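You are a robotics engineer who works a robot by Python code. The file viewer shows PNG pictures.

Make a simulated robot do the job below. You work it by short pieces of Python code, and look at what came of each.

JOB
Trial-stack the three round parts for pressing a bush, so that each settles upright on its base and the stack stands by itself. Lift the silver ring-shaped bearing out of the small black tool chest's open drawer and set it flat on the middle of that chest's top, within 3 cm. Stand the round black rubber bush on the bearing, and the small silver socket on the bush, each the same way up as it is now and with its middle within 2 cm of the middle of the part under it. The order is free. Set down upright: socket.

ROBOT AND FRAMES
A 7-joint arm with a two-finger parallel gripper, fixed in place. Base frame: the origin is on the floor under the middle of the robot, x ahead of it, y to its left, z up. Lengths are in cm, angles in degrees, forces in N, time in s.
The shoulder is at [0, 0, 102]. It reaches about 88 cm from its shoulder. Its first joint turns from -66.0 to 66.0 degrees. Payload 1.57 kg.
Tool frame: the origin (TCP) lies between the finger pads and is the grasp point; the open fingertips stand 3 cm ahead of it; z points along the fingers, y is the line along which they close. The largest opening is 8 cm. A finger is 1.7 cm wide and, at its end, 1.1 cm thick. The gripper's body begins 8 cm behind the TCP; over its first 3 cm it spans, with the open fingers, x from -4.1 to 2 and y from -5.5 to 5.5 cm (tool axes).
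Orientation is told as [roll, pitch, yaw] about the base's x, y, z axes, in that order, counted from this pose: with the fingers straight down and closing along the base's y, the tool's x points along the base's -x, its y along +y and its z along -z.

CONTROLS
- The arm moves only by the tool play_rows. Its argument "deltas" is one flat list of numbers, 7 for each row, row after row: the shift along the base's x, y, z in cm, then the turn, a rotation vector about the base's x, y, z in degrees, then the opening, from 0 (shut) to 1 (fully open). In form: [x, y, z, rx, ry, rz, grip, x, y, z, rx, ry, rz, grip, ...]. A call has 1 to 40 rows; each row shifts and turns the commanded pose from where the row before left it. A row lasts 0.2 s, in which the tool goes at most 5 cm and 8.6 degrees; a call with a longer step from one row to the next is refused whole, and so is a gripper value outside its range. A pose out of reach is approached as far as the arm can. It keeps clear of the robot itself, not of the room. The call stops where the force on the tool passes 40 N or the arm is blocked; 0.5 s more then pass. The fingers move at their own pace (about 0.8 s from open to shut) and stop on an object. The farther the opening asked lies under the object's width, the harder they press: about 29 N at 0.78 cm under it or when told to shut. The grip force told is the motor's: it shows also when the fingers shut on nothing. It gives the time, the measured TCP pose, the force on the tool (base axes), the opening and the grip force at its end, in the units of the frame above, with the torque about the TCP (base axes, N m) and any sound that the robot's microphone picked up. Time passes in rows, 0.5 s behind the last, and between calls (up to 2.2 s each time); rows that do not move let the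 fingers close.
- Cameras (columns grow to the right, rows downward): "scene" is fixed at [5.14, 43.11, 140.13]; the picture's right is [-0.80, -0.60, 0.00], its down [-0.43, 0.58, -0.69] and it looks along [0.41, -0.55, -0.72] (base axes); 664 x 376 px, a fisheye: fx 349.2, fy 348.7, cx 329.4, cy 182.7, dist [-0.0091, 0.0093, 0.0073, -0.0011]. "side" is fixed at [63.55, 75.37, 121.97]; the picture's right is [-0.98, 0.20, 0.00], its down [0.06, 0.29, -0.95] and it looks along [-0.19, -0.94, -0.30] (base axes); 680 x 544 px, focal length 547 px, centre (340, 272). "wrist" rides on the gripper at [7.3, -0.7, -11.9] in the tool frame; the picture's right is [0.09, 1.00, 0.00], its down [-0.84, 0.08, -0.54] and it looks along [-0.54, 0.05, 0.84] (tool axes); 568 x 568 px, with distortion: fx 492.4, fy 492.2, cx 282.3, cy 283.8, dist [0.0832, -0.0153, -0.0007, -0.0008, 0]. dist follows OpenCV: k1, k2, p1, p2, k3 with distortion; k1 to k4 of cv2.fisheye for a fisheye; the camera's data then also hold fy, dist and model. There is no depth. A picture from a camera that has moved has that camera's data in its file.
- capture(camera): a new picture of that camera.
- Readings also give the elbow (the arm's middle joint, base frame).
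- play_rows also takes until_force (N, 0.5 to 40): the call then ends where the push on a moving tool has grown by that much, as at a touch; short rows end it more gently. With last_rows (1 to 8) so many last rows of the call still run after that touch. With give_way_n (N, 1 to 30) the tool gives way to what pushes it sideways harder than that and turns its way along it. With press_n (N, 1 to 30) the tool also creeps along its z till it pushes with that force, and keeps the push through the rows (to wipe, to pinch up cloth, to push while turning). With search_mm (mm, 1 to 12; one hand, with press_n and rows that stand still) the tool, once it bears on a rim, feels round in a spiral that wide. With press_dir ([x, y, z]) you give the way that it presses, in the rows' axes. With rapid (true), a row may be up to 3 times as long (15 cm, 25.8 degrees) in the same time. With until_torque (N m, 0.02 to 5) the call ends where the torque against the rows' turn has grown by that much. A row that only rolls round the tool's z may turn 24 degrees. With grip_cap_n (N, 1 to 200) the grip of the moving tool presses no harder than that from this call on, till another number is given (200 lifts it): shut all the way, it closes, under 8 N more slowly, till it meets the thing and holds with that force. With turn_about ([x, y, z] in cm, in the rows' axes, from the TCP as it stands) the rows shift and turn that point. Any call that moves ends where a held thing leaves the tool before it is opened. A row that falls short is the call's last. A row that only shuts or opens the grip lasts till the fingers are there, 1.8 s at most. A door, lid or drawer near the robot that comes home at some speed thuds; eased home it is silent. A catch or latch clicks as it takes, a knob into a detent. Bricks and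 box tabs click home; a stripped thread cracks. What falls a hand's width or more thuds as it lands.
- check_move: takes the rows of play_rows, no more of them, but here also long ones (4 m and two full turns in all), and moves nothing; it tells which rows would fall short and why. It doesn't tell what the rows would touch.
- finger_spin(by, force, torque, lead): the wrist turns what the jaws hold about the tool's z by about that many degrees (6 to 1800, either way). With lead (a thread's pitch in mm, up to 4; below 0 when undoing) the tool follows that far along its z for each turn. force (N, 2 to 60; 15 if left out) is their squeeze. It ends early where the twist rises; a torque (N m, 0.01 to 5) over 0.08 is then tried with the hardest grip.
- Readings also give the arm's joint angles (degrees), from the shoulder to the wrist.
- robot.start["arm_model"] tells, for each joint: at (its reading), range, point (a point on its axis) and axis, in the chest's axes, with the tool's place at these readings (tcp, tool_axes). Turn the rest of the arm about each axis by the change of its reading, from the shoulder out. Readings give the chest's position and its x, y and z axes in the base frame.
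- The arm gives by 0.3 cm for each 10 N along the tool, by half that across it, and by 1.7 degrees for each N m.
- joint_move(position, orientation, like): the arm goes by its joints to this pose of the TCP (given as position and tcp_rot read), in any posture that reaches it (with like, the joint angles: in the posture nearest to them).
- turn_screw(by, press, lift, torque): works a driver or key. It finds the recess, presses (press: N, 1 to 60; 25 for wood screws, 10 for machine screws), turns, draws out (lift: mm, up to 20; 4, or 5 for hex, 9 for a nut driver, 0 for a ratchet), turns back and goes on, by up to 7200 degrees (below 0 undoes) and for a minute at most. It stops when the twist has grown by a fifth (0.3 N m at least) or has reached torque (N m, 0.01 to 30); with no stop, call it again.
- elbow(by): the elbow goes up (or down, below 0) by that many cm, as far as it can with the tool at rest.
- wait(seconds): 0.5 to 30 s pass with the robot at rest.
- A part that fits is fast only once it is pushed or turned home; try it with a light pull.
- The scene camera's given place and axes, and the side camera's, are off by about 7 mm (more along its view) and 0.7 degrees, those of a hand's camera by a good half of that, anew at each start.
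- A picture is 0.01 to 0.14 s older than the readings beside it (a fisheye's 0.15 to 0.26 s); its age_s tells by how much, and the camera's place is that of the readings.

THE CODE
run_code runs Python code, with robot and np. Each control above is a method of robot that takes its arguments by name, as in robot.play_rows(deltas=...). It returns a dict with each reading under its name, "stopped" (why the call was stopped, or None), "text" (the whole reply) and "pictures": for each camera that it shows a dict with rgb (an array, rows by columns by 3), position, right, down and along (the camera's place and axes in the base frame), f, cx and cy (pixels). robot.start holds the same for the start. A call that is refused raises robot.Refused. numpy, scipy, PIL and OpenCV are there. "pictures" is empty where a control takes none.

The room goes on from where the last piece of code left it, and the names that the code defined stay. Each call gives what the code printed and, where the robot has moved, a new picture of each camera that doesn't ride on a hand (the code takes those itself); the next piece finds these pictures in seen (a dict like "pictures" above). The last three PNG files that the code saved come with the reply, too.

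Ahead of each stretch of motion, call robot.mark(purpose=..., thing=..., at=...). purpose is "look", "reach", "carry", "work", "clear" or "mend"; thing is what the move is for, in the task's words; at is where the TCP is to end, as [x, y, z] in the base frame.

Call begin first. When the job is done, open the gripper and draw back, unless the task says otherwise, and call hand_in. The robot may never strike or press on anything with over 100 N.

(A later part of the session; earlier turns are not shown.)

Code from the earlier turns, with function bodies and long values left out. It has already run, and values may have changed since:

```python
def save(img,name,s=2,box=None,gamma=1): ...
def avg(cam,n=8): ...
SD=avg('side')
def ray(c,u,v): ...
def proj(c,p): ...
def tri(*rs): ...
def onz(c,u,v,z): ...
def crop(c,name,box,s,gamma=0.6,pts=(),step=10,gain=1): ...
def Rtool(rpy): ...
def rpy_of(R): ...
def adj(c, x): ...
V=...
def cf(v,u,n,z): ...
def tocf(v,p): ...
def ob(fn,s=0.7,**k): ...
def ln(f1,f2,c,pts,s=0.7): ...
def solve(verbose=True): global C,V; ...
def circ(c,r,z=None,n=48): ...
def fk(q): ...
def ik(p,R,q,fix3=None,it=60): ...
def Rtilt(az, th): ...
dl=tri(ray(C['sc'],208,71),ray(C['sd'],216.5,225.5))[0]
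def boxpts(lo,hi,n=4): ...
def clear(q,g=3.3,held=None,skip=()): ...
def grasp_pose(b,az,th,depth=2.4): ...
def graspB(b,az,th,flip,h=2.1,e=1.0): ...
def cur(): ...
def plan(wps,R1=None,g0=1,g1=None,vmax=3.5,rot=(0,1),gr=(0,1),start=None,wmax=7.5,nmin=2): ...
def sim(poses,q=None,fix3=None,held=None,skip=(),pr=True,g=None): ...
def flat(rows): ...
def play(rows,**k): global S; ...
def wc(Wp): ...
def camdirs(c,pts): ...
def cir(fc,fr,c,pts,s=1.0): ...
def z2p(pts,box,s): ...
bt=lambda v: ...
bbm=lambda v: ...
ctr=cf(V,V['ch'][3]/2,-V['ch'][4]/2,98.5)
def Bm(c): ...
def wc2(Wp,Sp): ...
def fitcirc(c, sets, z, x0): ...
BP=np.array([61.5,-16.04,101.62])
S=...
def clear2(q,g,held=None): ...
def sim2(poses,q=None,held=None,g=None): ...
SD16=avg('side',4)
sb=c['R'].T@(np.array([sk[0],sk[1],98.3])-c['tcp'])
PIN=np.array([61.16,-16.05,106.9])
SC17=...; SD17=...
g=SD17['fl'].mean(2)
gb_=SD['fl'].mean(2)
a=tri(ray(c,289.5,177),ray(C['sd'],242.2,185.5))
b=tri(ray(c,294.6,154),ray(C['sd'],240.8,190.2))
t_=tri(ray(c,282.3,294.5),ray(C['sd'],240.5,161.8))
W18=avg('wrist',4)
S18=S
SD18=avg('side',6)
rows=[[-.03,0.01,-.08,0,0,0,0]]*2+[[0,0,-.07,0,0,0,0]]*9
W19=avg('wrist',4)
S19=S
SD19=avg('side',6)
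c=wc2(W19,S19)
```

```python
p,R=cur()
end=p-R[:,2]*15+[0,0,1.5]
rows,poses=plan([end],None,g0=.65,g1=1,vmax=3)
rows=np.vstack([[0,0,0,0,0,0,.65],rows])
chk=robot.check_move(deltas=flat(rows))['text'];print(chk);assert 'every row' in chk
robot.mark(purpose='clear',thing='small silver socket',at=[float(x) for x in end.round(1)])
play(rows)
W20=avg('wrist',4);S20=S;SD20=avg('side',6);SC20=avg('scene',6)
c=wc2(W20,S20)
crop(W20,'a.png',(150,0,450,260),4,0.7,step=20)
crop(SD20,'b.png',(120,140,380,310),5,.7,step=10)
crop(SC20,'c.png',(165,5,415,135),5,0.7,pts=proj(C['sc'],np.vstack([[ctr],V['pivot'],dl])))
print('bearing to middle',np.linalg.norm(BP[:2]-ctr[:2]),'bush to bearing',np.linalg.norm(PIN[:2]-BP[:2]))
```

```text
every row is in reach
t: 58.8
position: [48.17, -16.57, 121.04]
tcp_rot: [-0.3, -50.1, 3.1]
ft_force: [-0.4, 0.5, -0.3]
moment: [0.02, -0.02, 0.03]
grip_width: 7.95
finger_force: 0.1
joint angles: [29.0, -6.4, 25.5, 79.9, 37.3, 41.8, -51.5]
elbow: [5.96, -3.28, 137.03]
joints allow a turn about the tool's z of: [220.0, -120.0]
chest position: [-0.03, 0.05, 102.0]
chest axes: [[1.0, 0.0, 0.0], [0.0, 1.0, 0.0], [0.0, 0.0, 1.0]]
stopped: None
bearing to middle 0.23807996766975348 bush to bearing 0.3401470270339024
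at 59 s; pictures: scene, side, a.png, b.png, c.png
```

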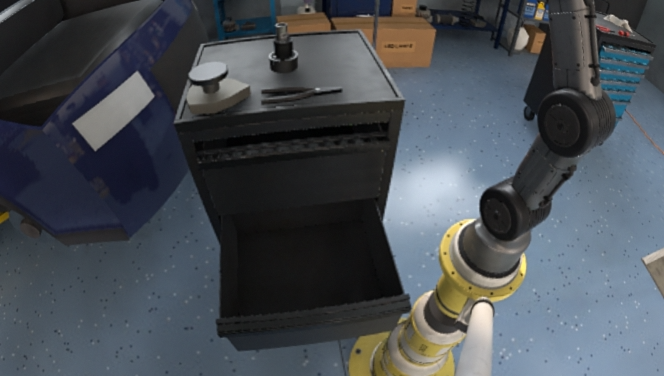

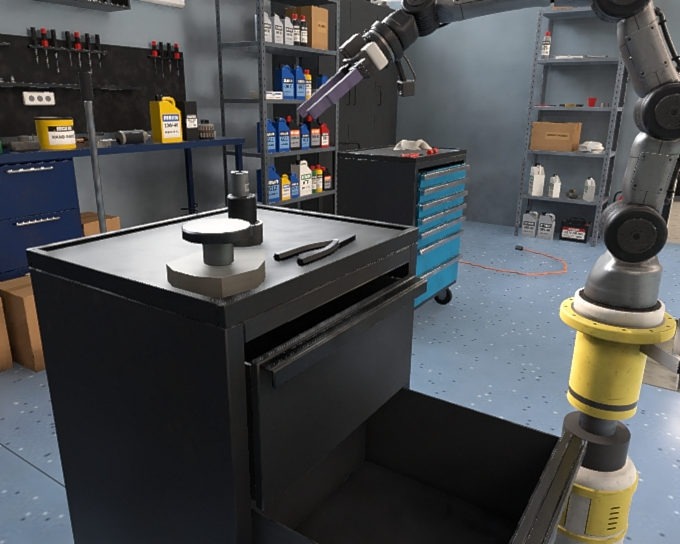

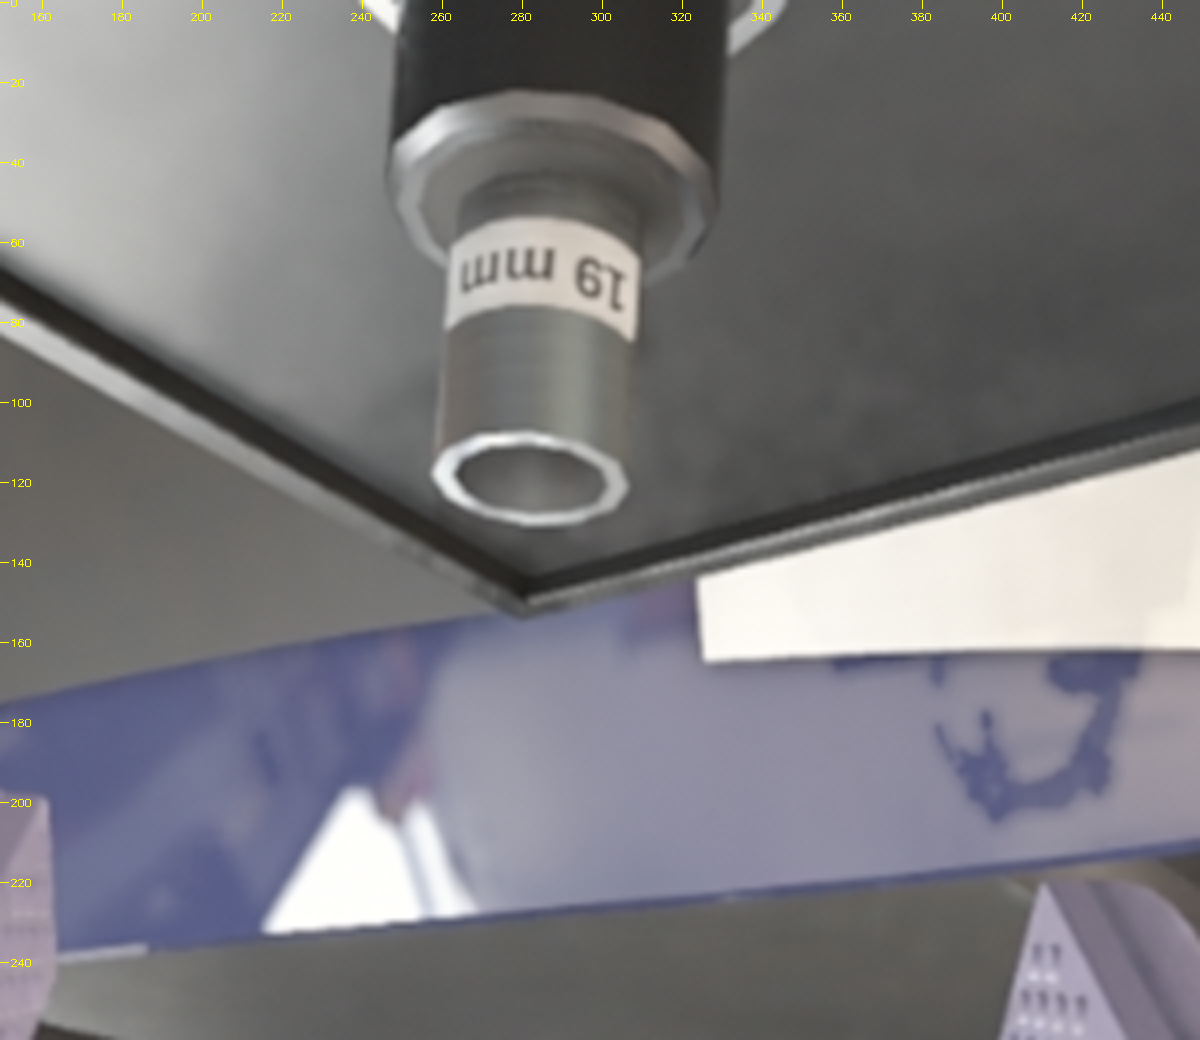

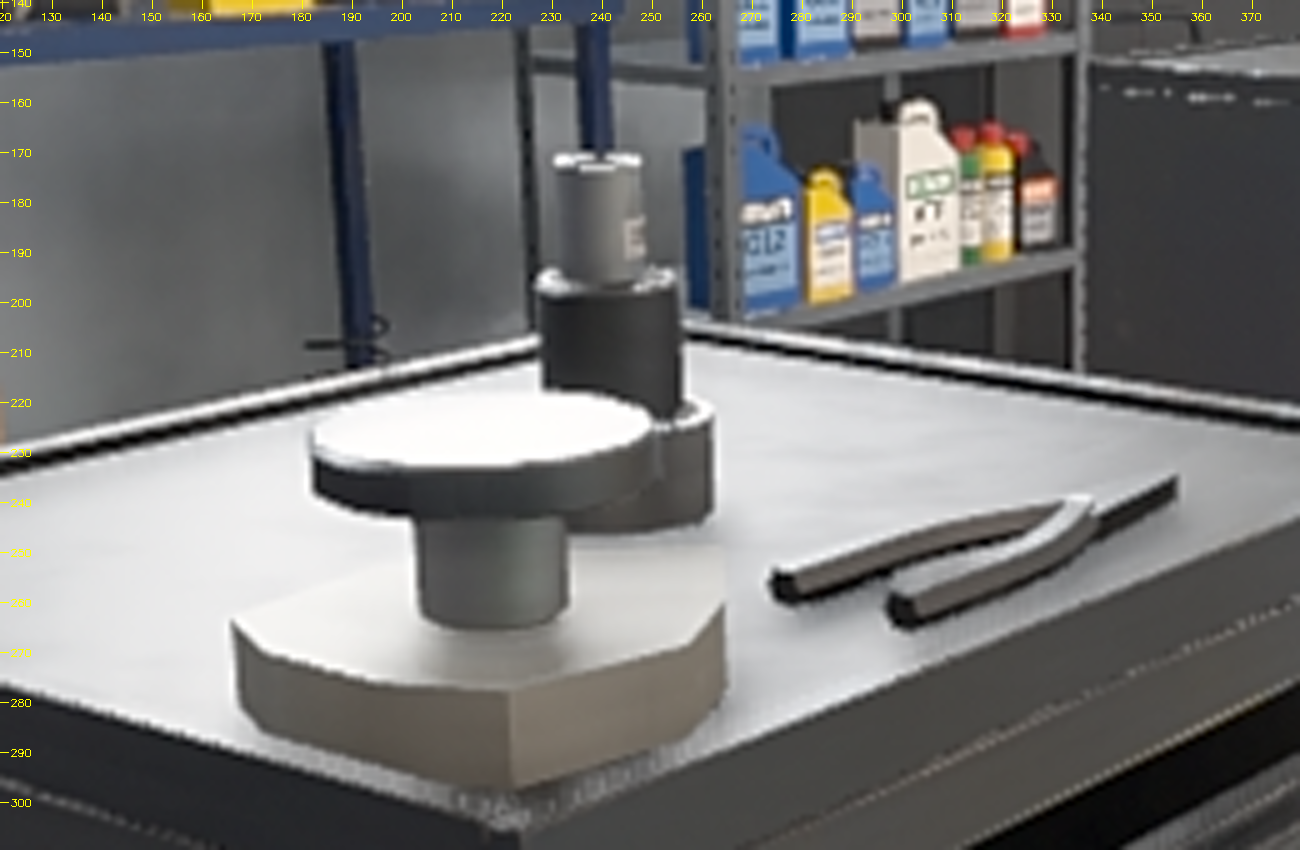

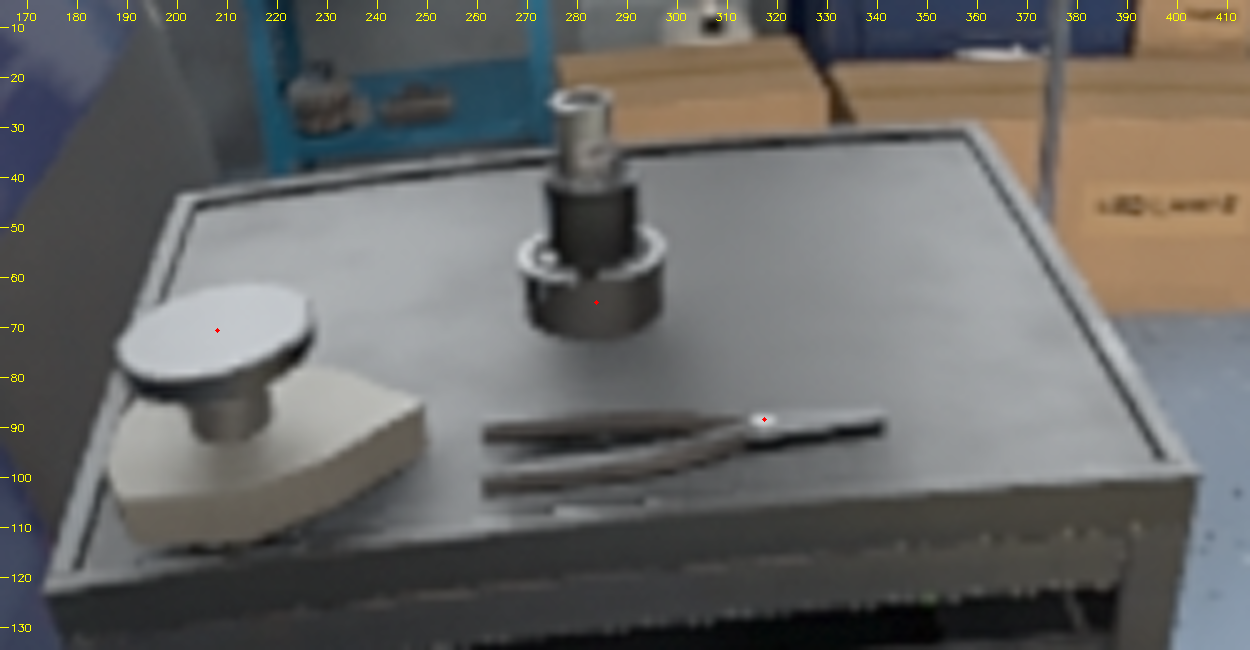

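Request:
hand_in()

```text
Handed in.
```

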